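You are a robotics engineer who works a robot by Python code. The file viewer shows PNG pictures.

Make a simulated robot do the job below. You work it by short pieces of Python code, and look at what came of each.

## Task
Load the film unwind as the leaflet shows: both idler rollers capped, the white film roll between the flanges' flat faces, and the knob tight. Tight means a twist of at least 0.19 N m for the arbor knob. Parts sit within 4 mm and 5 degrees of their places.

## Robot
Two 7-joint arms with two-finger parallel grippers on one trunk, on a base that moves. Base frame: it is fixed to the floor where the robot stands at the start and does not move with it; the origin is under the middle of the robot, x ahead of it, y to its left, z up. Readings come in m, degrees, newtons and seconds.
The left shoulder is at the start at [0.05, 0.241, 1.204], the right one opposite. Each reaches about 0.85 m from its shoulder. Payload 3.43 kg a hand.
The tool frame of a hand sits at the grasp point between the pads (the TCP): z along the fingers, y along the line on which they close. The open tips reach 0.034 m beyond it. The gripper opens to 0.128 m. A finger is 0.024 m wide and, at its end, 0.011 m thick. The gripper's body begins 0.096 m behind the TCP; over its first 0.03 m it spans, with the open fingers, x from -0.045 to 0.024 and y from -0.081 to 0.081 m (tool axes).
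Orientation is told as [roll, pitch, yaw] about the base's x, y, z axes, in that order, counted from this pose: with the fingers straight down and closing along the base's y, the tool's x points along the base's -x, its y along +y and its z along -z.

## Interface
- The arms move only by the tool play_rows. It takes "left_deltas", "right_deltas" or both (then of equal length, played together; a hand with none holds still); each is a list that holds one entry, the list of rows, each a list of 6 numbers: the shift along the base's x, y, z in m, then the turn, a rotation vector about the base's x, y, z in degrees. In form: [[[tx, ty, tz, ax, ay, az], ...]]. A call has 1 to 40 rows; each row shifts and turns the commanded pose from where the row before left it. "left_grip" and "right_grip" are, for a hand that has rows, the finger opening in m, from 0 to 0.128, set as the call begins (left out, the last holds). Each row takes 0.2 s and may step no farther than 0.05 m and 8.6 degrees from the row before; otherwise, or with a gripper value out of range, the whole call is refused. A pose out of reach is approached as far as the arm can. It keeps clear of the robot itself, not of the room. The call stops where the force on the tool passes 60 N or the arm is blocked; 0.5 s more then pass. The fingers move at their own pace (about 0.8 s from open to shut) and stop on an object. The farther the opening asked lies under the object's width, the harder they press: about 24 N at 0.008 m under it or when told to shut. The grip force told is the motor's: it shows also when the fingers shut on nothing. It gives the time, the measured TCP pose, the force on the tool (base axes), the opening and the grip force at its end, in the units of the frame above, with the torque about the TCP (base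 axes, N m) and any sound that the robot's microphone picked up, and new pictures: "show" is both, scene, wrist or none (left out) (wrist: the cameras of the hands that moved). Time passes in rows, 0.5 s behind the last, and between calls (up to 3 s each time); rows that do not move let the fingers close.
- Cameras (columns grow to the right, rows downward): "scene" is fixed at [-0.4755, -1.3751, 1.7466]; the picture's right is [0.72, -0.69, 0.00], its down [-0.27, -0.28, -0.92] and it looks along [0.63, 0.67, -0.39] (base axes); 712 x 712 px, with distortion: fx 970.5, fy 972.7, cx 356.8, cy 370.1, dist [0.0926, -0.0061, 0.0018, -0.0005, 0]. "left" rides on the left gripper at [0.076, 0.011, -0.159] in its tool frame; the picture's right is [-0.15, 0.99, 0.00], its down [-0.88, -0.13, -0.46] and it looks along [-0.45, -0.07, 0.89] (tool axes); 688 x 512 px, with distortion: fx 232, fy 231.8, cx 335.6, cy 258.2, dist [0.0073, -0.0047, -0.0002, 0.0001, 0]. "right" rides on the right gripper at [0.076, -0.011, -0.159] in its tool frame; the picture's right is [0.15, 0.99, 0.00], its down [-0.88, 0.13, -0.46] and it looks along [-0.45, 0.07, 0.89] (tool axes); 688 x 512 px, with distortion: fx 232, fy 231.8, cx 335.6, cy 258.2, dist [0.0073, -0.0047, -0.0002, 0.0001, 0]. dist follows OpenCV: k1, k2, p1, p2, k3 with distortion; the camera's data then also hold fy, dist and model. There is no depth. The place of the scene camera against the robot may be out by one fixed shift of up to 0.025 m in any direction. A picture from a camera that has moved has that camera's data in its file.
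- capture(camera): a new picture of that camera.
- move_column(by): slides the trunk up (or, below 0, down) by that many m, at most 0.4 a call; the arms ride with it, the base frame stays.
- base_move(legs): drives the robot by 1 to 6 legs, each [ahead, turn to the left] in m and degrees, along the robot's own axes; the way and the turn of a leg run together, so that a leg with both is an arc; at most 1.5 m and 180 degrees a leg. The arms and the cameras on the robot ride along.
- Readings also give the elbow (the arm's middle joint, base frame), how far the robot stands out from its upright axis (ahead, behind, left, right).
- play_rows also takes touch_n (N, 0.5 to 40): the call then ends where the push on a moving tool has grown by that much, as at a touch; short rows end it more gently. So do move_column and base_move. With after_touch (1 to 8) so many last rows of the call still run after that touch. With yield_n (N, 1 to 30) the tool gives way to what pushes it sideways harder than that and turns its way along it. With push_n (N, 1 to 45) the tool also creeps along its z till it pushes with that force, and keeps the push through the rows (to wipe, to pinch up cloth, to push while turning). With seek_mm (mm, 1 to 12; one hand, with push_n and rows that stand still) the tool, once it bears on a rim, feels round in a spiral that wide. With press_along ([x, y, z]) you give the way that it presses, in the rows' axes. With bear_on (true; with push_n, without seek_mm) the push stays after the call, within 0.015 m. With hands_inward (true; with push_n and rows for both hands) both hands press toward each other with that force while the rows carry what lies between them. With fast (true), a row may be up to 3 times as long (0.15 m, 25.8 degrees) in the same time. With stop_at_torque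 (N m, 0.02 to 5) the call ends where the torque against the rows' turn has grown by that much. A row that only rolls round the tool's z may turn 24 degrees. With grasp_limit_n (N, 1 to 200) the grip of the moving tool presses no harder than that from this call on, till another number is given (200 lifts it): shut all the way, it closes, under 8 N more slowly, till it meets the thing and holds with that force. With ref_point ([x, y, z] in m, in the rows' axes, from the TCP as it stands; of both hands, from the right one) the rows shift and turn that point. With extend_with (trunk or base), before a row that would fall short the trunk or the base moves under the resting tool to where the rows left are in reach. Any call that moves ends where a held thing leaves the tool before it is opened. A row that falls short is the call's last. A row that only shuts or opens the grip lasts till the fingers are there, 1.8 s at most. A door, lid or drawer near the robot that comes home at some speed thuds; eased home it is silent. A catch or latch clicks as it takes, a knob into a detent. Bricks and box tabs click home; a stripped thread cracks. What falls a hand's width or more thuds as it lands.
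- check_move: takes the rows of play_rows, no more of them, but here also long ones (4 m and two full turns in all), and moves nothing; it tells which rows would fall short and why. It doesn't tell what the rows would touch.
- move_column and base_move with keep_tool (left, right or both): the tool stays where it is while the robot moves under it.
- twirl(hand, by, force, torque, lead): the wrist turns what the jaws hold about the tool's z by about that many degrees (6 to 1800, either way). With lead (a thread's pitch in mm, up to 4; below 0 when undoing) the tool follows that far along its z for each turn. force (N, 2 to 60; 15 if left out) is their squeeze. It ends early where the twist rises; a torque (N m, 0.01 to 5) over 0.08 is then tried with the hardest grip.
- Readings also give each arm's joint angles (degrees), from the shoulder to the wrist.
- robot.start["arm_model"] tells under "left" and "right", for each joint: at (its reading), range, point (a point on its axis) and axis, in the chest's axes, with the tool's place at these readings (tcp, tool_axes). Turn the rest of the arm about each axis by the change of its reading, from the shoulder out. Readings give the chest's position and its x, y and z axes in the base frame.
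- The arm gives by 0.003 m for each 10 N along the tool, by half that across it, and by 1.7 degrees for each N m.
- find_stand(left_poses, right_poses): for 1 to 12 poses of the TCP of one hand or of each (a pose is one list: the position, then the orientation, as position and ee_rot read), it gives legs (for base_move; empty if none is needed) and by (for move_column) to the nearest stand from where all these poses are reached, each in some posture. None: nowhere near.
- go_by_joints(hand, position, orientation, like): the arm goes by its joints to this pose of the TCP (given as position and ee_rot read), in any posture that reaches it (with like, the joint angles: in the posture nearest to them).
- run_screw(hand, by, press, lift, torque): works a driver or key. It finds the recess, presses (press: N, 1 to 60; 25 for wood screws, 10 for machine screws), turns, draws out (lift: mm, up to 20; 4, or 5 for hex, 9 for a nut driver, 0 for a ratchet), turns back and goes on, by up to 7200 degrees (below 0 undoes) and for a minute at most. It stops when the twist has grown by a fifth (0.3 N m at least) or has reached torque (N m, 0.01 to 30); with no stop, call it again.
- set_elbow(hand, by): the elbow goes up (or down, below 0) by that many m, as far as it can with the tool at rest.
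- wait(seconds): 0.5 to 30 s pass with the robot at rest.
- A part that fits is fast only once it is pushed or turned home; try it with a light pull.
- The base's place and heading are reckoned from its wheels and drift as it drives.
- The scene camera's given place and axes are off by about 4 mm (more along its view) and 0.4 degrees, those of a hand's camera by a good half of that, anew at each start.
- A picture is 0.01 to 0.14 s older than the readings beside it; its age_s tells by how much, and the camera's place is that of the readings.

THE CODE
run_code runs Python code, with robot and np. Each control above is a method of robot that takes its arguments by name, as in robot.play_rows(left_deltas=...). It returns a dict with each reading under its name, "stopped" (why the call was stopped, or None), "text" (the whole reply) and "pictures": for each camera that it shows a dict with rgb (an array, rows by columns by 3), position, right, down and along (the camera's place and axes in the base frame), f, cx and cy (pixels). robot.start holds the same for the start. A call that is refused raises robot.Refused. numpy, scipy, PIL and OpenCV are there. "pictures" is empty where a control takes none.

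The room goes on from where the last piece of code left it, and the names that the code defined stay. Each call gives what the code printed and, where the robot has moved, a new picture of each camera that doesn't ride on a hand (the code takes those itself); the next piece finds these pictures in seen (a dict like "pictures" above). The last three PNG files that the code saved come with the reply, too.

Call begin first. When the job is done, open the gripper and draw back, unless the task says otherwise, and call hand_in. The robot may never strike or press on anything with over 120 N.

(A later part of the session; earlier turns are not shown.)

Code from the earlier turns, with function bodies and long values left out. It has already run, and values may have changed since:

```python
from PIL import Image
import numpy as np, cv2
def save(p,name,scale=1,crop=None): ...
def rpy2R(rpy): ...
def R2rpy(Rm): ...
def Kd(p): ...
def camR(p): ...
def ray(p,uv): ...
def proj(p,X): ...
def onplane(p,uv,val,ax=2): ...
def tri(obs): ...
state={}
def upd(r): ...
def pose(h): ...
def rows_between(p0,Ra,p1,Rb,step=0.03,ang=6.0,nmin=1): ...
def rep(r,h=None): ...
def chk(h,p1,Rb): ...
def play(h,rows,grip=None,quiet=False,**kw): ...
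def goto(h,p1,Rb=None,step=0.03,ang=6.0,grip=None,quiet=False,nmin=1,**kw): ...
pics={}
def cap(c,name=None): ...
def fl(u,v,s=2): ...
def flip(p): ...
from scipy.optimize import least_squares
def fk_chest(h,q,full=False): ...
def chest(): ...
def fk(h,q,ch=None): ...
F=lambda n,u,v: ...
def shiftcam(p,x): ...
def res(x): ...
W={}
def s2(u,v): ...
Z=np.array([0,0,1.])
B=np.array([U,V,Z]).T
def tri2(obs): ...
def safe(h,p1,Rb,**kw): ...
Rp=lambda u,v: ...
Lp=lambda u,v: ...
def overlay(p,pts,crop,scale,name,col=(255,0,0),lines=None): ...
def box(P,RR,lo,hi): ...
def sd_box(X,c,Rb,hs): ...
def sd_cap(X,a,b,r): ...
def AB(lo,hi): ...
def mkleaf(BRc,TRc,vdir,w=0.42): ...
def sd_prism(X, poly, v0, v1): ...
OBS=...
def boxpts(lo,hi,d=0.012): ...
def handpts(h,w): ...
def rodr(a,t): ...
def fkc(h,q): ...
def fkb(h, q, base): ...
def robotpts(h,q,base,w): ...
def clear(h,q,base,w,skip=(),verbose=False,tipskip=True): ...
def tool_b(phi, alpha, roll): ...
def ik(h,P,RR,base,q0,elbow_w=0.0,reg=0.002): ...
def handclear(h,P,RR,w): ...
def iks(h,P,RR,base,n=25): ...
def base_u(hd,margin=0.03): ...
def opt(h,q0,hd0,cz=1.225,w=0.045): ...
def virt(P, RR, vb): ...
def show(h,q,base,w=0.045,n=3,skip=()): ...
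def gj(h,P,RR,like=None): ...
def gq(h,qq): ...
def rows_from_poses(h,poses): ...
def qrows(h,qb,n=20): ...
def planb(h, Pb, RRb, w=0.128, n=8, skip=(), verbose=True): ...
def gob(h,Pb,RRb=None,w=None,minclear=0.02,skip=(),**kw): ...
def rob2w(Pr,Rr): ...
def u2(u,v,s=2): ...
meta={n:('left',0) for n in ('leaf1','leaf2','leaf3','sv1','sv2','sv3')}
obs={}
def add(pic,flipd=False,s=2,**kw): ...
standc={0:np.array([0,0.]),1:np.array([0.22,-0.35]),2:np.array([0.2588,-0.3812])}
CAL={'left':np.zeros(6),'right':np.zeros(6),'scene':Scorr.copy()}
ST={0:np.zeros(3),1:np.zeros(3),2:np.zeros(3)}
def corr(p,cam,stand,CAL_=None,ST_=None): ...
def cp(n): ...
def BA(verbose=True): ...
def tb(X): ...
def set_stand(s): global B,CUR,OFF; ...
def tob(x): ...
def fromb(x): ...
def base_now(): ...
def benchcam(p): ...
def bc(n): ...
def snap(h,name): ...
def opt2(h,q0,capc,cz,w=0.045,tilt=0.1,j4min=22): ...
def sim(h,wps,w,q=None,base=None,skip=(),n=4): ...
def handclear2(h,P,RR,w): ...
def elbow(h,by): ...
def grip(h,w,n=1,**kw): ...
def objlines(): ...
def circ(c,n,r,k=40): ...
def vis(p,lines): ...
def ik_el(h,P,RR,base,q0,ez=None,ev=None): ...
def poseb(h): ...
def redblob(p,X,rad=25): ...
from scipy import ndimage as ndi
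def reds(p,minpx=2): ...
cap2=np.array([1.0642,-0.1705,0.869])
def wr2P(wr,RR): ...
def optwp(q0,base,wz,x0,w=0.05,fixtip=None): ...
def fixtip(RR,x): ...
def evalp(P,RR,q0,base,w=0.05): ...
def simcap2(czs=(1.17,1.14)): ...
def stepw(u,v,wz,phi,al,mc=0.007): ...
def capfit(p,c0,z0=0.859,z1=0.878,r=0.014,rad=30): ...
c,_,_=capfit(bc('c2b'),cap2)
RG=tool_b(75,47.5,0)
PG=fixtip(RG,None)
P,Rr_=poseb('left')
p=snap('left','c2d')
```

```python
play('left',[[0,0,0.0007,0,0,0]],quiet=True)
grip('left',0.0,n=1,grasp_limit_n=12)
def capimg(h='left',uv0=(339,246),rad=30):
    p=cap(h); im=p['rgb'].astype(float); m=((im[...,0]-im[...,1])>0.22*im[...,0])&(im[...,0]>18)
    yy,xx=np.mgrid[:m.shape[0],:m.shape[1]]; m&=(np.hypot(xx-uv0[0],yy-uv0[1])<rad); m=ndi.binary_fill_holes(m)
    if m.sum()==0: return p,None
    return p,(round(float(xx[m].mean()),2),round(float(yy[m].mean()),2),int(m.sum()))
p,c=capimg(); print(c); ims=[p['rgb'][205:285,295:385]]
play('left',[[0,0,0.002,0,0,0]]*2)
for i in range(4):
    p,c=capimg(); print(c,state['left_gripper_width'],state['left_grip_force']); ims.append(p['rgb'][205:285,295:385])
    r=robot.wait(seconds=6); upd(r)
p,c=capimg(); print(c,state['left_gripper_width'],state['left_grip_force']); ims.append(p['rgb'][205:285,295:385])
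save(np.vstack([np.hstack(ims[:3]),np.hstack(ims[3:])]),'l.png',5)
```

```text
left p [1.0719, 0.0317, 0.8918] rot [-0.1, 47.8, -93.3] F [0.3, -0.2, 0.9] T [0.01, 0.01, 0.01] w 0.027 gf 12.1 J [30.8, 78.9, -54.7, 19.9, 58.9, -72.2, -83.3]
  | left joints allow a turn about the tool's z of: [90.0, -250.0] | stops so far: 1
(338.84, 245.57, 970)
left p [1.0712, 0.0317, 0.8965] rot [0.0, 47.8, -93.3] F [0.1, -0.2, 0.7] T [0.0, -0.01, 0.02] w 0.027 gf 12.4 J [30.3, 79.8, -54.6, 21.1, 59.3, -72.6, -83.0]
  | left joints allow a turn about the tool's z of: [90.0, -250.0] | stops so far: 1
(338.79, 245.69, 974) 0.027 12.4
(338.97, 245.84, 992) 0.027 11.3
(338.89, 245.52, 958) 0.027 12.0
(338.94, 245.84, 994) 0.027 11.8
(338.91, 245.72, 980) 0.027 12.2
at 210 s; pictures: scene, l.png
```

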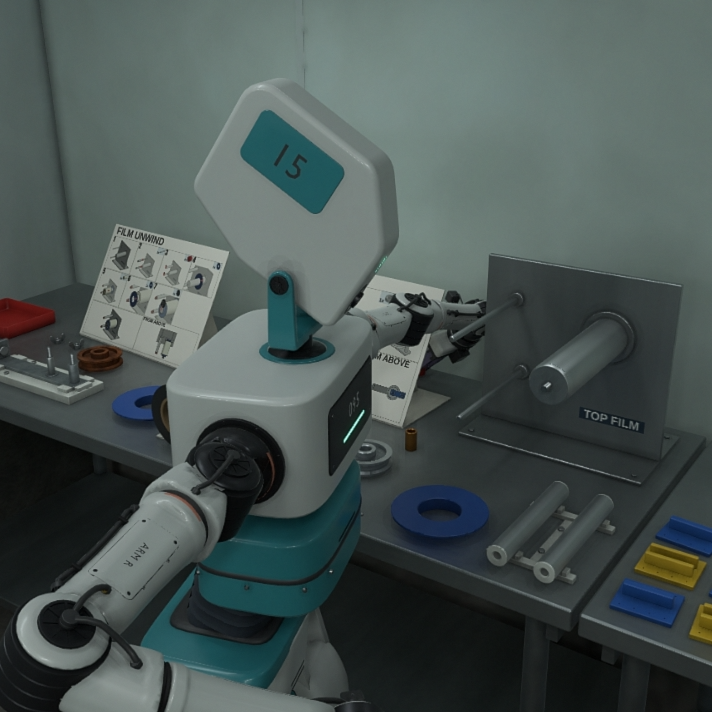

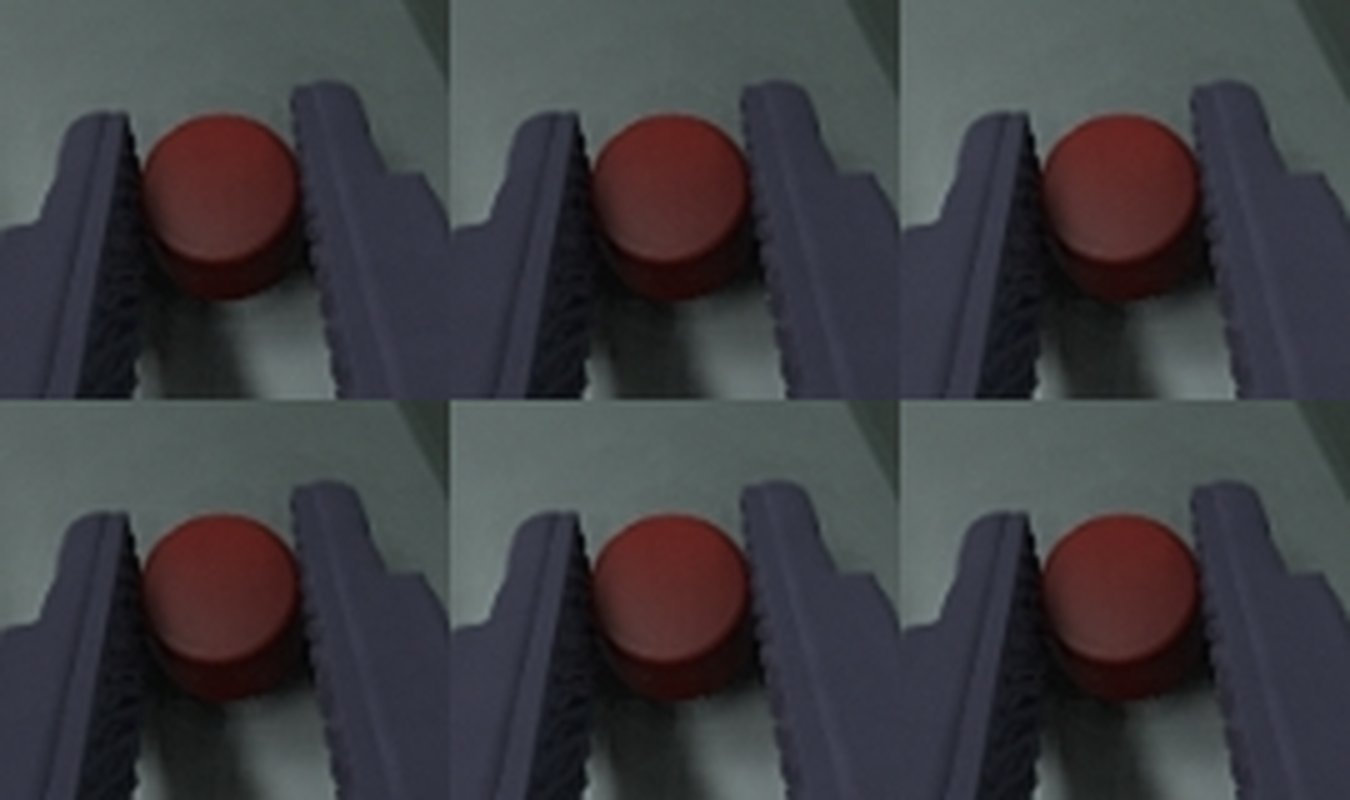

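```python
UP=[(wr2P([u,v,wz],tool_b(phi,al,0)),tool_b(phi,al,0)) for u,v,wz,phi,al in ((1.0135,-0.355,1.075,75,47.5),(1.016,-0.355,1.10,74,47),(1.016,-0.355,1.125,73,46),(1.016,-0.354,1.15,70,45),(1.016,-0.352,1.18,66,44),(1.016,-0.351,1.21,66,44),(1.015,-0.352,1.24,66,44),(1.005,-0.358,1.29,67,46),(0.985,-0.37,1.36,68,50))]
q=sim('left',UP,0.028,n=2)
OUT=[(wr2P([u,v,wz],tool_b(phi,al,0)),tool_b(phi,al,0)) for u,v,wz,phi,al in ((0.92,-0.39,1.38,60,52),(0.80,-0.42,1.37,45,52),(0.70,-0.45,1.33,35,50))]
q=sim('left',OUT,0.028,q,n=3)
```

```text
[ 1.0585 -0.1869  0.9156] (0.011, 'leaf', 'fore') e 0.0   [ 29.  83. -54.  26.  61. -75. -82.] elb [ 0.7234 -0.33    1.1502] [('leaf', 0.011, 'fore'), ('plate', 0.013, 'fore'), ('gusset', 0.02, 'body')]
[ 1.0636 -0.1891  0.939 ] (0.01, 'leaf', 'fore') e 0.0   [ 31.  86. -53.  28.  60. -76. -84.] elb [ 0.7236 -0.3242  1.1629] [('leaf', 0.01, 'fore'), ('plate', 0.014, 'fore'), ('gusset', 0.029, 'body')]
[ 1.0656 -0.1927  0.9611] (0.009, 'leaf', 'fore') e 0.0   [ 32.  89. -53.  31.  60. -78. -86.] elb [ 0.7225 -0.316   1.1774] [('leaf', 0.01, 'fore'), ('plate', 0.015, 'fore'), ('gusset', 0.036, 'body')]
[ 1.0731 -0.1972  0.9831] (0.013, 'leaf', 'fore') e 0.0   [ 34.  91. -51.  33.  59. -79. -89.] elb [ 0.7211 -0.3099  1.1887] [('plate', 0.017, 'fore'), ('leaf', 0.018, 'fore'), ('wall', 0.037, 'body')]
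[ 1.0827 -0.2022  1.0102] (0.018, 'plate', 'fore') e 0.0   [ 36.  93. -47.  34.  56. -79. -95.] elb [ 0.7196 -0.305   1.1982] [('plate', 0.02, 'fore'), ('leaf', 0.02, 'body'), ('wall', 0.032, 'body')]
[ 1.0827 -0.2012  1.0402] (0.014, 'leaf', 'body') e 0.0   [ 39.  93. -40.  33.  49. -83. -99.] elb [ 0.7191 -0.3039  1.2023] [('leaf', 0.017, 'body'), ('plate', 0.021, 'fore'), ('wall', 0.032, 'body')]
[ 1.0817 -0.2022  1.0702] (0.02, 'plate', 'fore') e 0.0   [  43.   92.  -30.   33.   37.  -88. -104.] elb [ 0.7202 -0.3073  1.2011] [('plate', 0.022, 'fore'), ('leaf', 0.026, 'body'), ('wall', 0.033, 'body')]
[ 1.0713 -0.2017  1.1261] (0.028, 'plate', 'fore') e 0.0   [  54.   89.  -19.   36.   15.  -96. -111.] elb [ 0.7217 -0.3127  1.1997] [('plate', 0.036, 'fore'), ('wall', 0.043, 'body'), ('leaf', 0.058, 'body')]
[ 1.0527 -0.2024  1.2083] (0.051, 'plate', 'fore') e 0.0   [  86.   82.  -21.   39.  -19. -102. -125.] elb [ 0.7284 -0.3445  1.2052] [('wall', 0.063, 'body'), ('plate', 0.068, 'fore'), ('pinU', 0.069, 'elbow')]
[ 1.013  -0.2289  1.2347] (0.077, 'plate', 'box') e 0.0   [  78.   99.  -40.   66.   15. -114. -117.] elb [ 0.7039 -0.2653  1.2123] [('plate', 0.077, 'box'), ('leaf', 0.094, 'tip'), ('wall', 0.108, 'tip')]
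[ 0.9315 -0.2885  1.2247] (0.055, 'plate', 'body') e 0.0   [  68.  119.  -46.  101.   49. -115.  -99.] elb [ 0.6465 -0.1892  1.2535] [('plate', 0.055, 'body'), ('leaf', 0.07, 'tip'), ('gusset', 0.12, 'tip')]
[ 0.8481 -0.3463  1.1783] (0.057, 'leaf', 'tip') e 0.0   [  69.  125.  -49.  125.   63. -115.  -84.] elb [ 0.6218 -0.1677  1.2623] [('plate', 0.07, 'tip'), ('pinU', 0.074, 'box'), ('leaf', 0.083, 'tip')]
at 210 s; pictures: none, as the robot has not moved
```

```python
def pathrows(h,wps,step=0.012,ang=2.5):
    p0,Ra=pose(h); rows=[]
    for P,RR in wps:
        P=fromb(P); RR=B@RR; rows+=rows_between(p0,Ra,P,RR,step,ang); p0,Ra=P,RR
    return rows
rows=pathrows('left',UP[:3],0.008)+[]; 
rows=pathrows('left',UP,0.011); print(len(rows))
r=robot.check_move(left_deltas=[rows[:40]]); print(r['text'])
assert len(rows)<=40 and 'every row' in r['text']
r=play('left',rows); show('left',np.array(state['left_joint angles']),base_now(),0.028); print(capimg()[1])
if not r['stopped']:
    rows=pathrows('left',OUT,0.015,3); print(len(rows)); t=robot.check_move(left_deltas=[rows[:40]])['text']; print(t)
    if 'every row' in t and len(rows)<=40:
        r=play('left',rows); show('left',np.array(state['left_joint angles']),base_now(),0.028); print(capimg()[1])
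p=snap('left','c2e'); save(p,'l.png',1.5)
```

```text
34
every row is in reach
left p [1.0699, 0.0155, 1.2069] rot [0.0, 50.0, -100.0] F [1.1, -0.5, 0.0] T [0.04, -0.01, -0.01] w 0.027 gf 12.2 J [86.1, 81.4, -19.6, 38.6, -20.5, -101.8, -125.3]
  | left joints allow a turn about the tool's z of: [50.0, -310.0] | stops so far: 1
   [  86.   81.  -20.   39.  -20. -102. -125.] elb [ 0.729  -0.3473  1.2053] [('wall', 0.062, 'body'), ('pinU', 0.067, 'elbow'), ('plate', 0.068, 'fore')]
(339.16, 245.1, 966)
19
every row is in reach
left p [0.9009, -0.1678, 1.1795] rot [0.0, 49.9, -132.9] F [0.0, 0.2, -0.3] T [-0.01, 0.03, -0.03] w 0.027 gf 12.3 J [55.9, 132.4, -44.8, 124.7, 70.0, -104.9, -79.3]
  | left joints allow a turn about the tool's z of: [90.0, -250.0] | stops so far: 1
   [  56.  132.  -45.  125.   70. -105.  -79.] elb [ 0.5973 -0.1701  1.3139] [('plate', 0.069, 'tip'), ('pinU', 0.075, 'box'), ('leaf', 0.084, 'tip')]
(338.96, 245.44, 983)
at 221 s; pictures: scene, l.png
```

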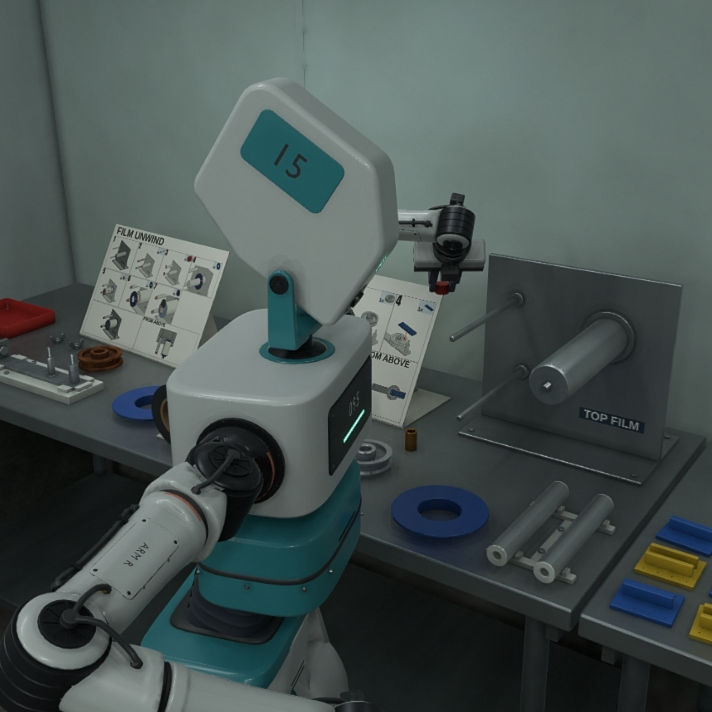

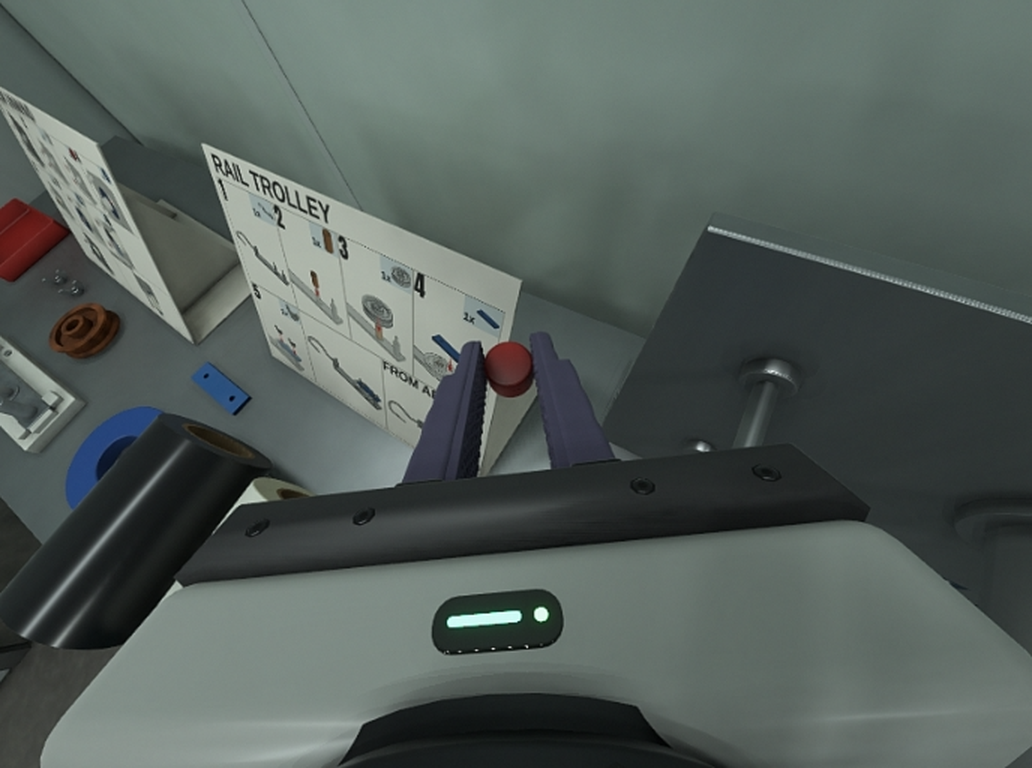

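```python
Pw,Rw=rob2w([0.05,-0.48,0.85],rpy2R([0,0,-90])); safe('right',Pw,Rw)
b=base_now(); P,RRc=poseb('left'); q=np.array(state['left_joint angles'])
for hd in (-60,-45,-30,-15,0):
    b2=(b[0],b[1],hd,b[3]); q,e,a=ik('left',P,RRc,b2,q); print(hd,round(e,4),end=''); show('left',q,b2,0.028)
for phi in (10,20):
  RR=tool_b(phi,47.8,0)
  sim('left',[([0.75,-0.36,1.13],tool_b(25,48,0)),([0.66,-0.39,1.05],RR),([0.64,-0.41,0.95],RR),([0.64,-0.42,0.895],RR)],0.028,q,b2)
print(state['right_elbow'],state['stands out'])
```

```text
right p [-0.127, -0.6702, 0.8475] rot [0.3, 0.0, -149.4] F [-0.4, -0.3, 0.2] T [0.02, 0.01, -0.02] w 0.128 gf 0.0 J [53.6, 140.4, -111.0, 137.0, -104.3, 39.2, -92.2]
  | right joints allow a turn about the tool's z of: [270.0, -150.0] | stops so far: 1
-60 0.0   [  33.  116.  -19.  120.   69. -110.  -75.] elb [ 0.6278 -0.1604  1.3114] [('plate', 0.069, 'tip'), ('pinU', 0.075, 'box'), ('leaf', 0.083, 'tip')]
-45 0.0   [-13. 134.  14. 110.  83. -91. -68.] elb [ 0.5856 -0.1829  1.4013] [('plate', 0.069, 'tip'), ('pinU', 0.075, 'box'), ('leaf', 0.083, 'tip')]
-30 0.0   [-36. 147.  38.  95.  84. -88. -71.] elb [ 0.5686 -0.1897  1.3967] [('plate', 0.069, 'tip'), ('pinU', 0.075, 'box'), ('leaf', 0.083, 'tip')]
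-15 0.0235   [-66. 147.  81.  91.  60. -98. -82.] elb [ 0.5678 -0.1227  1.2987] [('leaf', 0.081, 'tip'), ('plate', 0.087, 'tip'), ('pinU', 0.093, 'body')]
0 0.0764   [-66. 147.  81.  99.  59. -74. -85.] elb [ 0.4762 -0.032   1.2986] [('leaf', 0.104, 'tip'), ('gusset', 0.122, 'tip'), ('plate', 0.133, 'tip')]
[ 0.75 -0.36  1.13] (0.091, 'pinU', 'body') e 0.0499   [-66. 147.  81. 112.  62. -80. -79.] elb [ 0.4762 -0.032   1.2986] [('pinU', 0.091, 'body'), ('white', 0.146, 'tip'), ('leaf', 0.151, 'tip')]
[ 0.66 -0.39  1.05] (0.081, 'pinU', 'body') e 0.0426   [-66. 147.  73. 129.  57. -74. -72.] elb [ 0.477  -0.0315  1.296 ] [('pinU', 0.091, 'body'), ('pinL', 0.113, 'tip'), ('white', 0.126, 'tip')]
[ 0.64 -0.41  0.95] (0.065, 'white', 'body') e 0.0709   [-66. 147.  58. 132.  45. -60. -62.] elb [ 0.4779 -0.0296  1.2909] [('white', 0.065, 'body'), ('bush', 0.088, 'tip'), ('pinL', 0.109, 'tip')]
[ 0.64  -0.42   0.895] (0.037, 'white', 'body') e 0.0944   [-66. 147.  50. 131.  39. -52. -58.] elb [ 0.478  -0.0282  1.2885] [('white', 0.037, 'body'), ('bush', 0.071, 'tip'), ('pinL', 0.121, 'finger')]
[ 0.75 -0.36  1.13] (0.091, 'pinU', 'body') e 0.0499   [-66. 147.  81. 112.  62. -80. -79.] elb [ 0.4762 -0.032   1.2986] [('pinU', 0.091, 'body'), ('white', 0.146, 'tip'), ('leaf', 0.151, 'tip')]
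[ 0.66 -0.39  1.05] (0.083, 'pinU', 'body') e 0.0543   [-66. 147.  75. 128.  60. -78. -66.] elb [ 0.4769 -0.0316  1.2964] [('pinU', 0.093, 'body'), ('white', 0.116, 'tip'), ('pinL', 0.126, 'tip')]
[ 0.64 -0.41  0.95] (0.067, 'white', 'body') e 0.0809   [-66. 147.  60. 131.  50. -64. -57.] elb [ 0.4779 -0.0299  1.2916] [('white', 0.067, 'body'), ('bush', 0.093, 'tip'), ('pinU', 0.115, 'body')]
[ 0.64  -0.42   0.895] (0.04, 'white', 'body') e 0.1031   [-66. 147.  52. 131.  44. -55. -53.] elb [ 0.478  -0.0286  1.2891] [('white', 0.04, 'body'), ('bush', 0.073, 'tip'), ('pinL', 0.13, 'finger')]
[-0.1987, -0.4956, 1.3197] [0.28, 0.28, 0.7, 0.527]
at 223 s; pictures: scene
```

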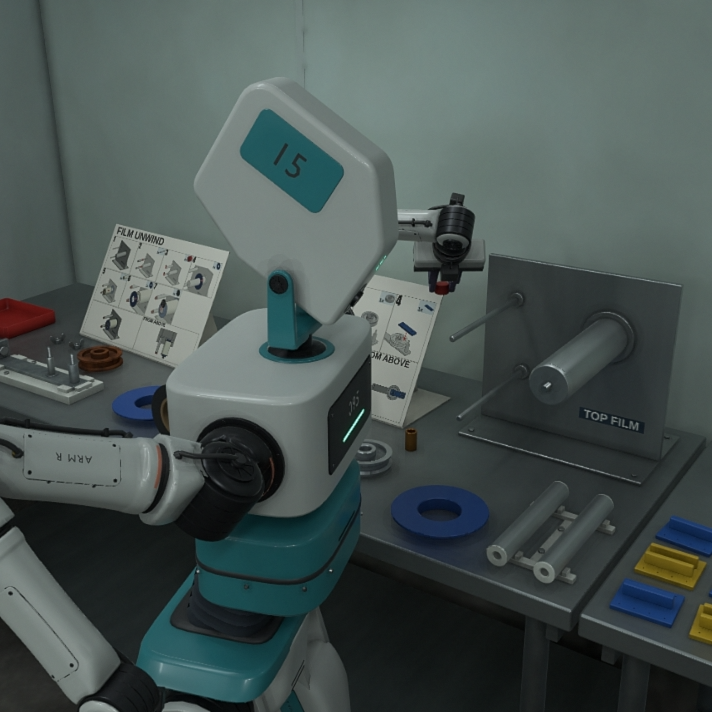

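```python
b=base_now(); RR=tool_b(15,70,0); Pn=wr2P([0.66,-0.40,1.27],RR); print(Pn)
q=sim('left',[(Pn,RR)],0.028)
for ez in (1.25,1.22,1.19,1.17):
    q,e=ik_el('left',Pn,RR,b,q,ez=ez); print(round(e,4),end=''); show('left',q,b,0.028)
    q2=q.copy()
    for hd in (-65,-58,-50,-40,-30,-20,-10,0):
        b2=(b[0],b[1],hd,b[3]); q2,e,a=ik('left',Pn,RR,b2,q2)
    print('   ->',round(e,4),end=''); show('left',q2,b2,0.028)
```

```text
[ 0.8742 -0.3426  1.1893]
[ 0.8742 -0.3426  1.1893] (0.047, 'plate', 'tip') e 0.0   [ 64. 145. -63. 139.  42. -81. -84.] elb [ 0.5346 -0.129   1.3055] [('plate', 0.047, 'tip'), ('pinU', 0.062, 'body'), ('leaf', 0.067, 'tip')]
0.0   [ 77. 140. -66. 139.  39. -89. -93.] elb [ 0.5532 -0.1196  1.25  ] [('plate', 0.047, 'tip'), ('pinU', 0.062, 'body'), ('leaf', 0.067, 'tip')]
   -> 0.0   [  86.   11.  -70.   81.   14.  -90. -109.] elb [ 0.5352 -0.1422  1.1785] [('plate', 0.047, 'tip'), ('pinU', 0.062, 'body'), ('leaf', 0.067, 'tip')]
0.0   [ 84. 138. -68. 139.  36. -93. -98.] elb [ 0.5631 -0.1198  1.22  ] [('plate', 0.047, 'tip'), ('pinU', 0.062, 'body'), ('leaf', 0.067, 'tip')]
   -> 0.0   [  89.   12.  -74.   81.   18.  -89. -107.] elb [ 0.5348 -0.1381  1.1916] [('plate', 0.047, 'tip'), ('pinU', 0.062, 'body'), ('leaf', 0.067, 'tip')]
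0.0   [  92.  136.  -71.  139.   34.  -96. -103.] elb [ 0.573  -0.1235  1.19  ] [('plate', 0.047, 'tip'), ('pinU', 0.062, 'body'), ('leaf', 0.067, 'tip')]
   -> 0.0   [  92.   13.  -78.   81.   21.  -88. -104.] elb [ 0.5339 -0.1346  1.2059] [('plate', 0.047, 'tip'), ('pinU', 0.062, 'body'), ('leaf', 0.067, 'tip')]
0.0   [  98.  134.  -73.  139.   32.  -98. -107.] elb [ 0.5795 -0.1281  1.17  ] [('plate', 0.047, 'tip'), ('pinU', 0.062, 'body'), ('leaf', 0.067, 'tip')]
   -> 0.0   [  94.   13.  -81.   81.   23.  -87. -102.] elb [ 0.533  -0.1328  1.2162] [('plate', 0.047, 'tip'), ('pinU', 0.062, 'body'), ('leaf', 0.067, 'tip')]
at 223 s; pictures: none, as the robot has not moved
```

```python
RR=tool_b(15,68,0); Pn=wr2P([0.66,-0.395,1.285],RR)
gob('left',Pn,RR,step=0.015,ang=3)
elbow('left',float(1.20-tob(state['left_elbow'])[2]))
print(capimg()[1],base_now())
q2=np.array(state['left_joint angles']); b=base_now()
for hd in (-65,-58,-50,-40,-30,-20,-10,0):
    b2=(b[0],b[1],hd,b[3]); q2,e,a=ik('left',Pn,RR,b2,q2); print(hd,round(e,4),end=''); show('left',q2,b2,0.028)
```

```text
plan: worst (0.053, 'plate', 'tip', 1.0) err 0.0 0.0   [ 66. 146. -60. 138.  46. -81. -88.] elb [ 0.5289 -0.1249  1.3012] [('plate', 0.053, 'tip'), ('leaf', 0.073, 'tip'), ('pinU', 0.074, 'body')]
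left p [0.9213, -0.154, 1.1964] rot [0.3, 67.8, -153.2] F [0.2, 0.3, 0.4] T [0.01, 0.0, 0.0] w 0.027 gf 12.2 J [74.2, 142.3, -60.5, 137.6, 45.5, -86.9, -95.1]
  | left joints allow a turn about the tool's z of: [80.0, -310.0] | stops so far: 1
   [ 74. 142. -60. 138.  46. -87. -95.] elb [ 0.5421 -0.1178  1.2588] [('plate', 0.053, 'tip'), ('leaf', 0.073, 'tip'), ('pinU', 0.074, 'body')]
left p [0.9205, -0.1527, 1.1977] rot [0.2, 67.8, -153.2] F [0.0, 0.1, -0.9] T [-0.02, 0.07, 0.0] w 0.027 gf 12.5 J [87.8, 137.0, -64.6, 137.7, 40.9, -95.1, -103.6]
  | stops so far: 1
   [  88.  137.  -65.  138.   41.  -95. -104.] elb [ 0.5673 -0.1194  1.2046] [('plate', 0.053, 'tip'), ('leaf', 0.072, 'tip'), ('pinU', 0.076, 'body')]
(338.85, 244.99, 956) (0.179103981772424, -0.4245269660206973, -71.21778785893827, 1.1878)
-65 0.0   [  85.  125.  -63.  137.   39. -100. -100.] elb [ 0.5921 -0.1113  1.2121] [('plate', 0.052, 'tip'), ('leaf', 0.073, 'tip'), ('pinU', 0.074, 'body')]
-58 0.0   [  82.  110.  -61.  134.   37. -104.  -99.] elb [ 0.6156 -0.1073  1.2098] [('plate', 0.052, 'tip'), ('leaf', 0.073, 'tip'), ('pinU', 0.074, 'body')]
-50 0.0   [  82.   93.  -60.  130.   33. -108. -100.] elb [ 0.6339 -0.1084  1.1978] [('plate', 0.052, 'tip'), ('leaf', 0.073, 'tip'), ('pinU', 0.074, 'body')]
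-40 0.0   [  84.   74.  -63.  123.   28. -110. -103.] elb [ 0.6386 -0.1119  1.1859] [('plate', 0.052, 'tip'), ('leaf', 0.073, 'tip'), ('pinU', 0.074, 'body')]
-30 0.0   [  86.   57.  -66.  114.   24. -108. -104.] elb [ 0.6266 -0.1141  1.183 ] [('plate', 0.052, 'tip'), ('leaf', 0.073, 'tip'), ('pinU', 0.074, 'body')]
-20 0.0   [  88.   42.  -69.  104.   22. -104. -105.] elb [ 0.6033 -0.117   1.1854] [('plate', 0.052, 'tip'), ('leaf', 0.073, 'tip'), ('pinU', 0.074, 'body')]
-10 0.0   [  89.   27.  -71.   93.   21.  -98. -107.] elb [ 0.5723 -0.1233  1.1906] [('plate', 0.052, 'tip'), ('leaf', 0.073, 'tip'), ('pinU', 0.074, 'body')]
0 0.0   [  91.   12.  -73.   81.   21.  -91. -108.] elb [ 0.5359 -0.1355  1.1973] [('plate', 0.052, 'tip'), ('leaf', 0.073, 'tip'), ('pinU', 0.074, 'body')]
at 227 s; pictures: scene
```

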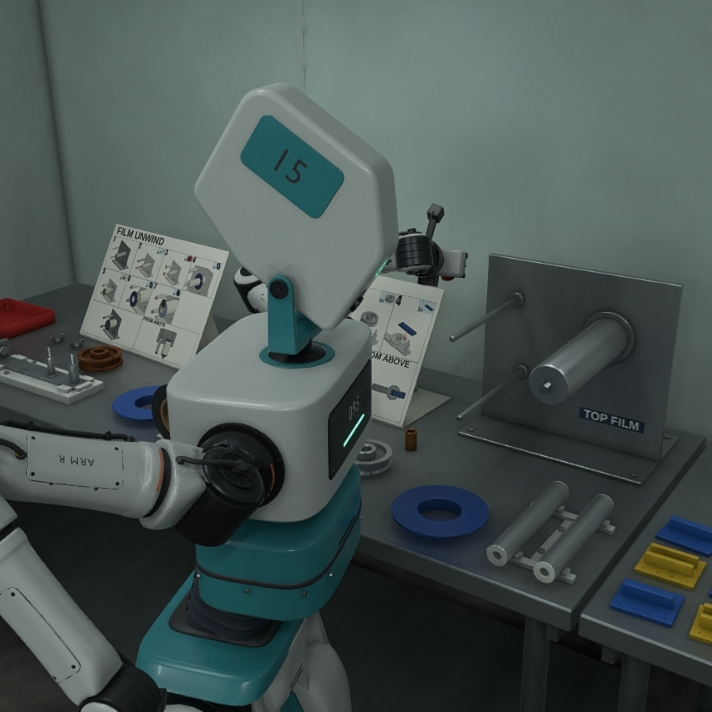

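```python
r=robot.move_column(by=0.03,keep_tool='left'); upd(r); rep(r,'left')
r=robot.base_move(legs=[[0,71]],keep_tool='left',touch_n=6); upd(r); rep(r); print(base_now(),capimg()[1])
show('left',np.array(state['left_joint angles']),base_now(),0.028)
```

```text
left p [0.9208, -0.154, 1.1964] rot [0.3, 67.8, -153.1] F [-0.9, -0.2, 0.1] T [-0.01, -0.01, -0.01] w 0.027 gf 11.8 J [89.9, 138.3, -72.5, 139.7, 35.7, -93.0, -100.6]
  | stops so far: 1
left p [0.9127, -0.1322, 1.1968] rot [0.3, 68.0, -151.0] F [-0.3, -0.3, -0.5] T [0.0, -0.02, -0.01] w 0.027 gf 12.0 J [88.6, 13.7, -75.7, 82.5, 19.6, -89.2, -104.9]
right p [0.4211, -0.8363, 0.8779] rot [-0.2, -0.1, -76.4] F [0.5, -0.6, 0.2] T [0.0, -0.04, -0.04] w 0.128 gf 0.1 J [52.0, 140.1, -109.7, 137.1, -103.4, 38.9, -92.0]
  | stops so far: 1
(0.17643140010655328, -0.4250902663307022, 1.6788012165033248, 1.2175) (339.03, 244.51, 927)
   [  89.   14.  -76.   82.   20.  -89. -105.] elb [ 0.5234 -0.1191  1.215 ] [('leaf', 0.071, 'tip'), ('plate', 0.076, 'tip'), ('pinU', 0.085, 'body')]
at 239 s; pictures: scene
```

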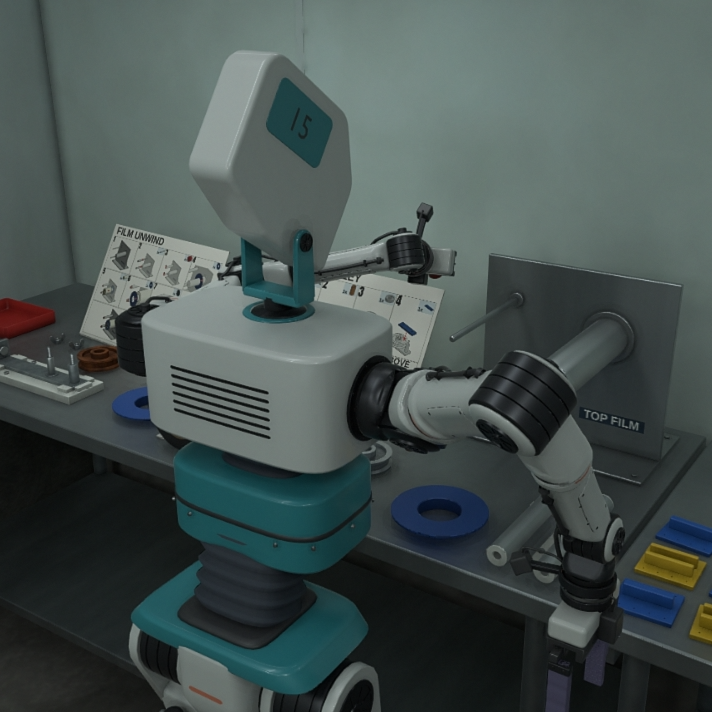

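```python
gob('left',[0.70,-0.36,1.15],tool_b(15,50,0),step=0.015,ang=3)
standc[3]=np.array(state['robot x, y, heading'][:2]); ST[3]=ST[2].copy(); set_stand(3)
p=snap('left','h1'); save(p,'l.png',2)
def showW(p,name,names=None,scale=2,crop=(0,0,688,512)):
    im=cv2.resize(np.ascontiguousarray(p['rgb'][crop[1]:crop[3],crop[0]:crop[2]]),None,fx=scale,fy=scale,interpolation=cv2.INTER_CUBIC)
    for n in (names or W):
        X=tb(W[n]); d=X-p['position']
        if d@p['along']<0.4*np.linalg.norm(d): continue
        uv=proj(p,X)[0]; x,y=int(round((uv[0]-crop[0]+0.5)*scale-0.5)),int(round((uv[1]-crop[1]+0.5)*scale-0.5))
        if 0<=x<im.shape[1] and 0<=y<im.shape[0]:
            cv2.circle(im,(x,y),1,(255,255,0),-1); cv2.putText(im,n,(x+6,y-6),cv2.FONT_HERSHEY_SIMPLEX,0.35,(255,255,0),1)
    Image.fromarray(im).save(name)
showW(p,'l.png')
```

```text
plan: worst (0.06, 'pinU', 'body', 0.75) err 0.0 0.0   [  88.   14.  -72.  109.   40. -115.  -92.] elb [ 0.5235 -0.1197  1.2124] [('pinU', 0.068, 'body'), ('white', 0.135, 'elbow'), ('pinL', 0.164, 'tip')]
left p [0.7588, -0.2129, 1.1485] rot [-0.3, 50.0, -153.1] F [0.9, -0.4, -0.1] T [0.0, 0.0, 0.03] w 0.027 gf 12.7 J [95.5, 14.8, -79.4, 108.2, 48.1, -110.3, -85.9]
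  | left joints allow a turn about the tool's z of: [100.0, -260.0] | stops so far: 1
   [  96.   15.  -79.  108.   48. -110.  -86.] elb [ 0.5209 -0.1136  1.2468] [('pinU', 0.066, 'body'), ('pinL', 0.162, 'tip'), ('white', 0.17, 'elbow')]
at 242 s; pictures: scene, l.png
```

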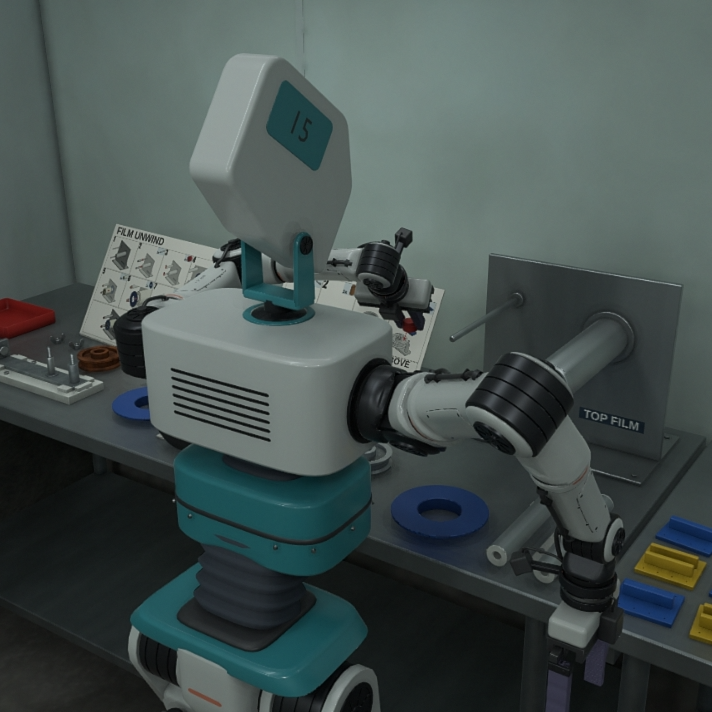

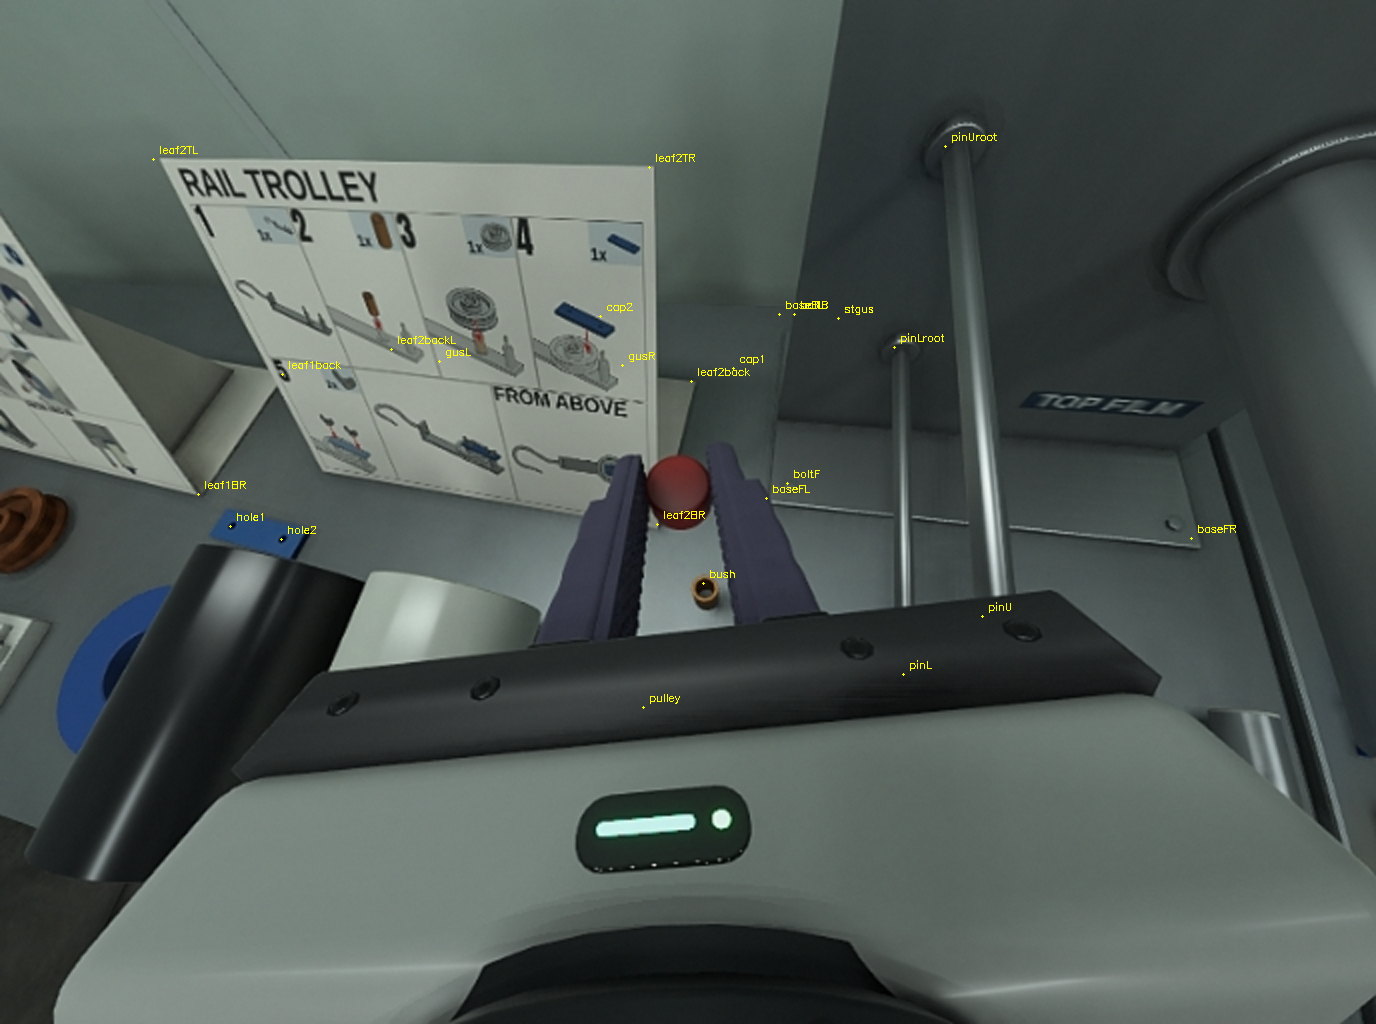

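```python
add('h1',leaf2TL=(159,158),leaf2TR=(655,167),leaf1BR=(200,494),hole1=(233,526),hole2=(283,540),baseFR=(1200,545),bush=(705,591),pinUroot=(956,150),pinLroot=(900,351))
def regstand(s,picsn):
    def res(x):
        T=dict(ST); T[s]=x; out=[]
        for k in picsn:
            q=corr(pics[k],meta[k][0],s,CAL,T)
            for n in obs:
                if k in obs[n] and n in W: out.append(proj(q,W[n])[0]-obs[n][k])
        return np.concatenate(out)
    sol=least_squares(res,ST[s],loss='soft_l1',x_scale=0.01); ST[s]=sol.x; set_stand(s); print('stand',s,sol.x[:2],np.degrees(sol.x[2]),'rms',np.sqrt(np.mean(sol.fun**2)).round(2),base_now())
regstand(3,['h1'])
OBS['pulley']=lambda X:sd_cap(X,[0.6225,-0.318,0.86],[0.6225,-0.318,0.861],0.052)
OBS['knob']=lambda X:sd_cap(X,[0.497,-0.32,0.84],[0.497,-0.32,0.85],0.05)
RR=tool_b(8,47.8,0); az=RR[:,2]*[1,1,0]; az/=np.linalg.norm(az)
Pd=np.r_[np.array([0.61,-0.42]),0.8918]-az*0.0168
gob('left',[0.62,-0.39,1.05],RR,step=0.015,ang=3)
gob('left',Pd+[0,0,0.05],RR,step=0.015,ang=3,minclear=0.01)
p=snap('left','h2'); showW(p,'l.png')
```

```text
stand 3 [0.0033 0.0013] 0.07504535698649399 rms 0.64 (0.1808239016092787, -0.42566302865961375, 2.101308572753059, 1.2139)
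plan: worst (0.061, 'pinU', 'finger', 0.5) err 0.0 0.0   [  86.   12.  -88.  124.   42. -112.  -74.] elb [ 0.5263 -0.1248  1.1918] [('pinL', 0.082, 'tip'), ('pinU', 0.094, 'finger'), ('pulley', 0.112, 'tip')]
left p [0.6821, -0.2602, 1.0523] rot [0.5, 47.6, -160.4] F [0.5, -0.7, 0.2] T [-0.03, -0.02, -0.03] w 0.027 gf 12.6 J [101.7, 11.5, -100.1, 124.2, 53.1, -100.0, -62.0]
  | left joints allow a turn about the tool's z of: [130.0, -250.0] | stops so far: 1
   [ 102.   12. -100.  124.   53. -100.  -62.] elb [ 0.523  -0.1293  1.2759] [('pinL', 0.083, 'tip'), ('pinU', 0.093, 'finger'), ('pulley', 0.114, 'tip')]
plan: worst (0.041, 'pulley', 'tip', 1.0) err 0.0 0.0   [  89.    0. -113.  118.   41. -100.  -51.] elb [ 0.5331 -0.189   1.2064] [('pulley', 0.041, 'tip'), ('pinL', 0.078, 'finger'), ('knob', 0.088, 'finger')]
left p [0.6626, -0.2975, 0.9403] rot [0.0, 48.3, -160.6] F [0.3, 0.1, -0.7] T [-0.02, 0.0, -0.02] w 0.027 gf 12.3 J [89.2, 0.0, -113.0, 117.7, 40.2, -100.6, -50.9]
  | left joints allow a turn about the tool's z of: [120.0, -250.0] | stops so far: 1
   [  89.    0. -113.  118.   40. -101.  -51.] elb [ 0.533  -0.19    1.2048] [('pulley', 0.042, 'tip'), ('pinL', 0.078, 'finger'), ('knob', 0.088, 'finger')]
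at 246 s; pictures: scene, l.png
```

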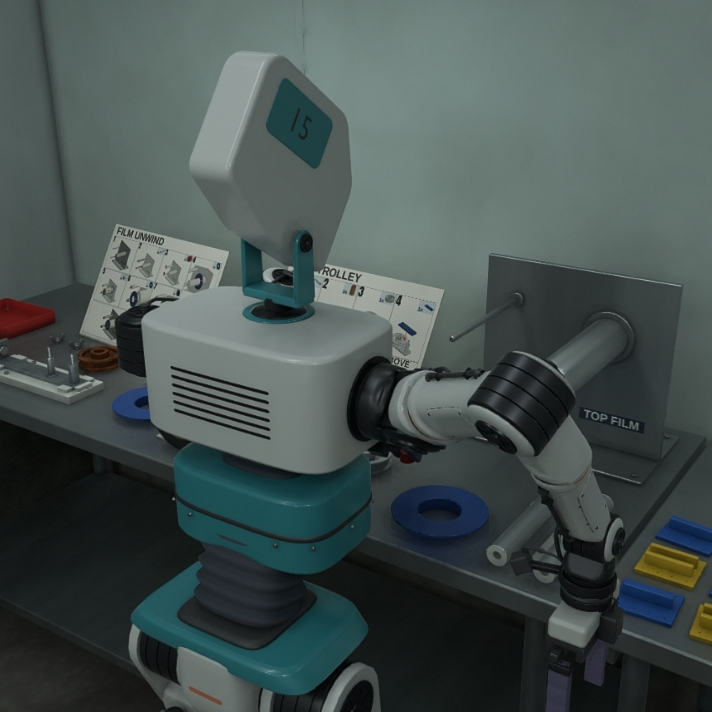

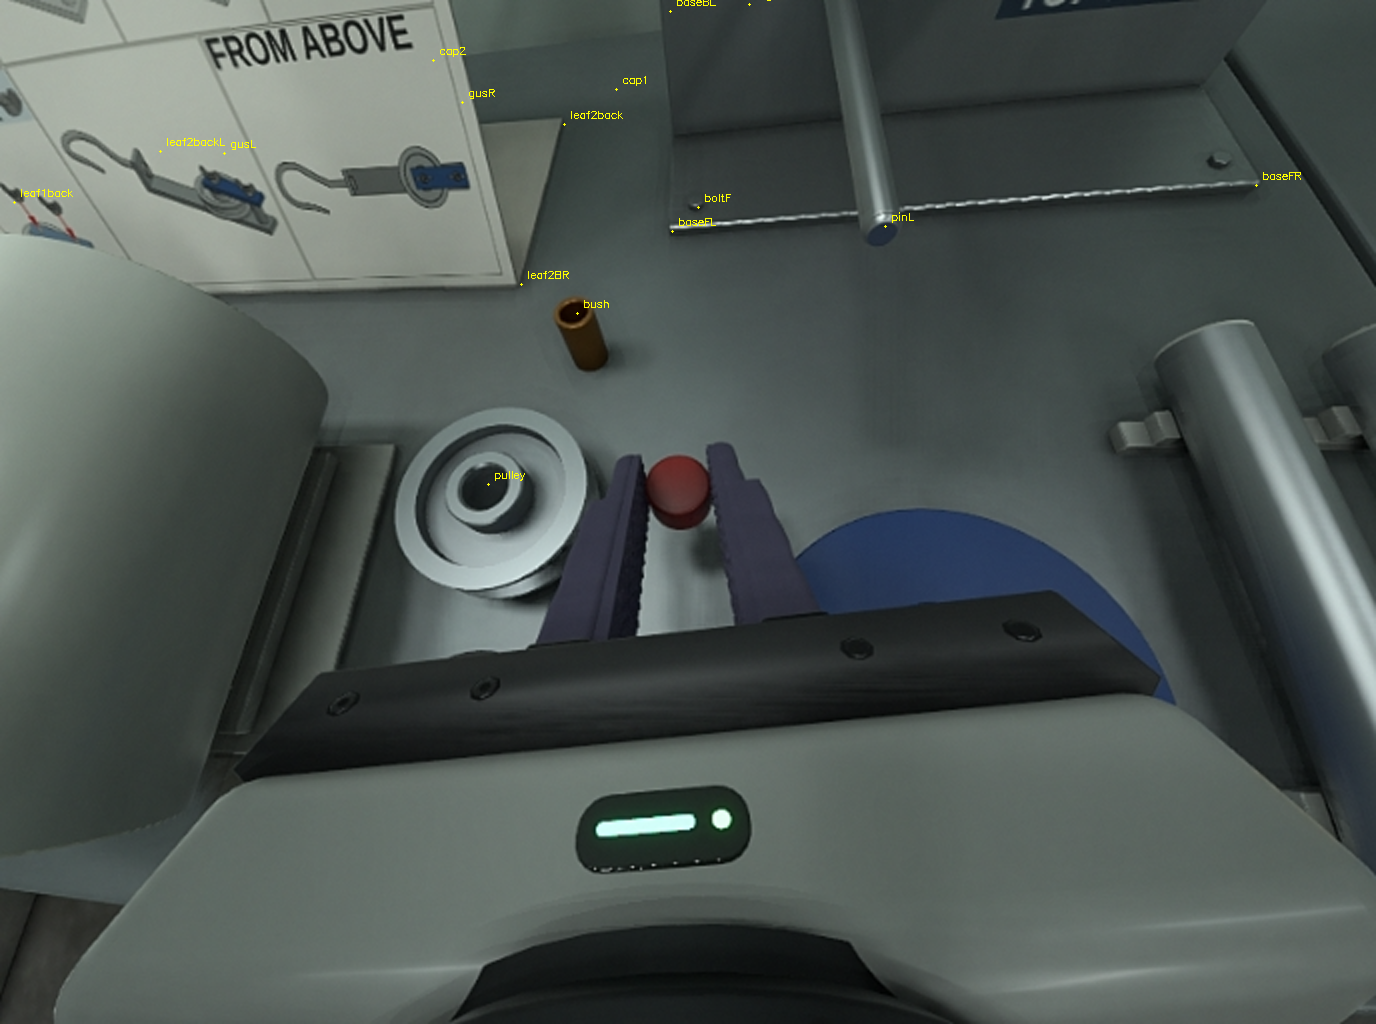

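```python
add('h2',leaf2BR=(518,286),leaf2back=(562,119),baseFL=(670,228),baseFR=(1259,182),boltF=(696,204),bush=(574,314),pulley=(484,487),pinL=(881,234))
gob('left',Pd+[0,0,0.008],RR,step=0.012,minclear=0.01,quiet=True)
r=play('left',[[0,0,-0.001,0,0,0]]*14,touch_n=2); print(poseb('left')[0])
grip('left',0.05)
P,_=poseb('left')
gob('left',P+[-0.01,0,0.05],RR,step=0.012,minclear=0.01,quiet=True)
p=snap('left','h3'); capA=capfit(p,[0.61,-0.42],0.86,0.879)[0]; print(capA); save(p,'l.png',1.5)
```

```text
plan: worst (0.027, 'pulley', 'tip', 1.0) err 0.0 0.0   [  85.   -1. -118.  114.   36.  -98.  -49.] elb [ 0.531  -0.1954  1.1808] [('pulley', 0.027, 'tip'), ('knob', 0.058, 'body'), ('table', 0.078, 'box')]
   [  85.   -1. -118.  114.   36.  -98.  -49.] elb [ 0.5311 -0.1942  1.1812] [('pulley', 0.026, 'tip'), ('knob', 0.059, 'body'), ('table', 0.079, 'box')]
left p [0.6629, -0.2984, 0.8912] rot [-0.3, 47.5, -160.9] F [0.2, 0.1, 0.3] T [-0.05, 0.01, 0.0] w 0.027 gf 11.8 J [84.1, -1.4, -118.5, 113.0, 35.2, -97.3, -49.1]
STOPPED stopped in row 12 (left hand): the force on the tool changed by as much as was asked; the commanded pose now lies on the row's line, as far along as the tool got
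  | left joints allow a turn about the tool's z of: [100.0, -260.0] | stops so far: 1 | stopped in row 12 (left hand): the force on the tool changed by as much as was asked; the commanded pose now lies on the row's line, as far along as the tool got
[ 0.5936 -0.4234  0.8912]
left p [0.6629, -0.2983, 0.8913] rot [-0.3, 47.5, -160.9] F [-0.5, 0.1, -0.6] T [-0.02, -0.03, -0.01] w 0.0501 gf 0.0 J [84.1, -1.4, -118.5, 113.0, 35.2, -97.3, -49.1]
  | left joints allow a turn about the tool's z of: [100.0, -260.0] | stops so far: 1
plan: worst (0.016, 'pulley', 'tip', 0.12) err 0.0 0.0   [  89.   -0. -113.  119.   40. -102.  -50.] elb [ 0.5328 -0.1924  1.2014] [('pulley', 0.035, 'tip'), ('knob', 0.076, 'finger'), ('pinL', 0.08, 'finger')]
   [  89.    0. -112.  119.   40. -102.  -50.] elb [ 0.5329 -0.1899  1.2017] [('pulley', 0.035, 'tip'), ('knob', 0.076, 'finger'), ('pinL', 0.08, 'finger')]
[ 0.6078 -0.422 ]
at 252 s; pictures: scene, l.png
```

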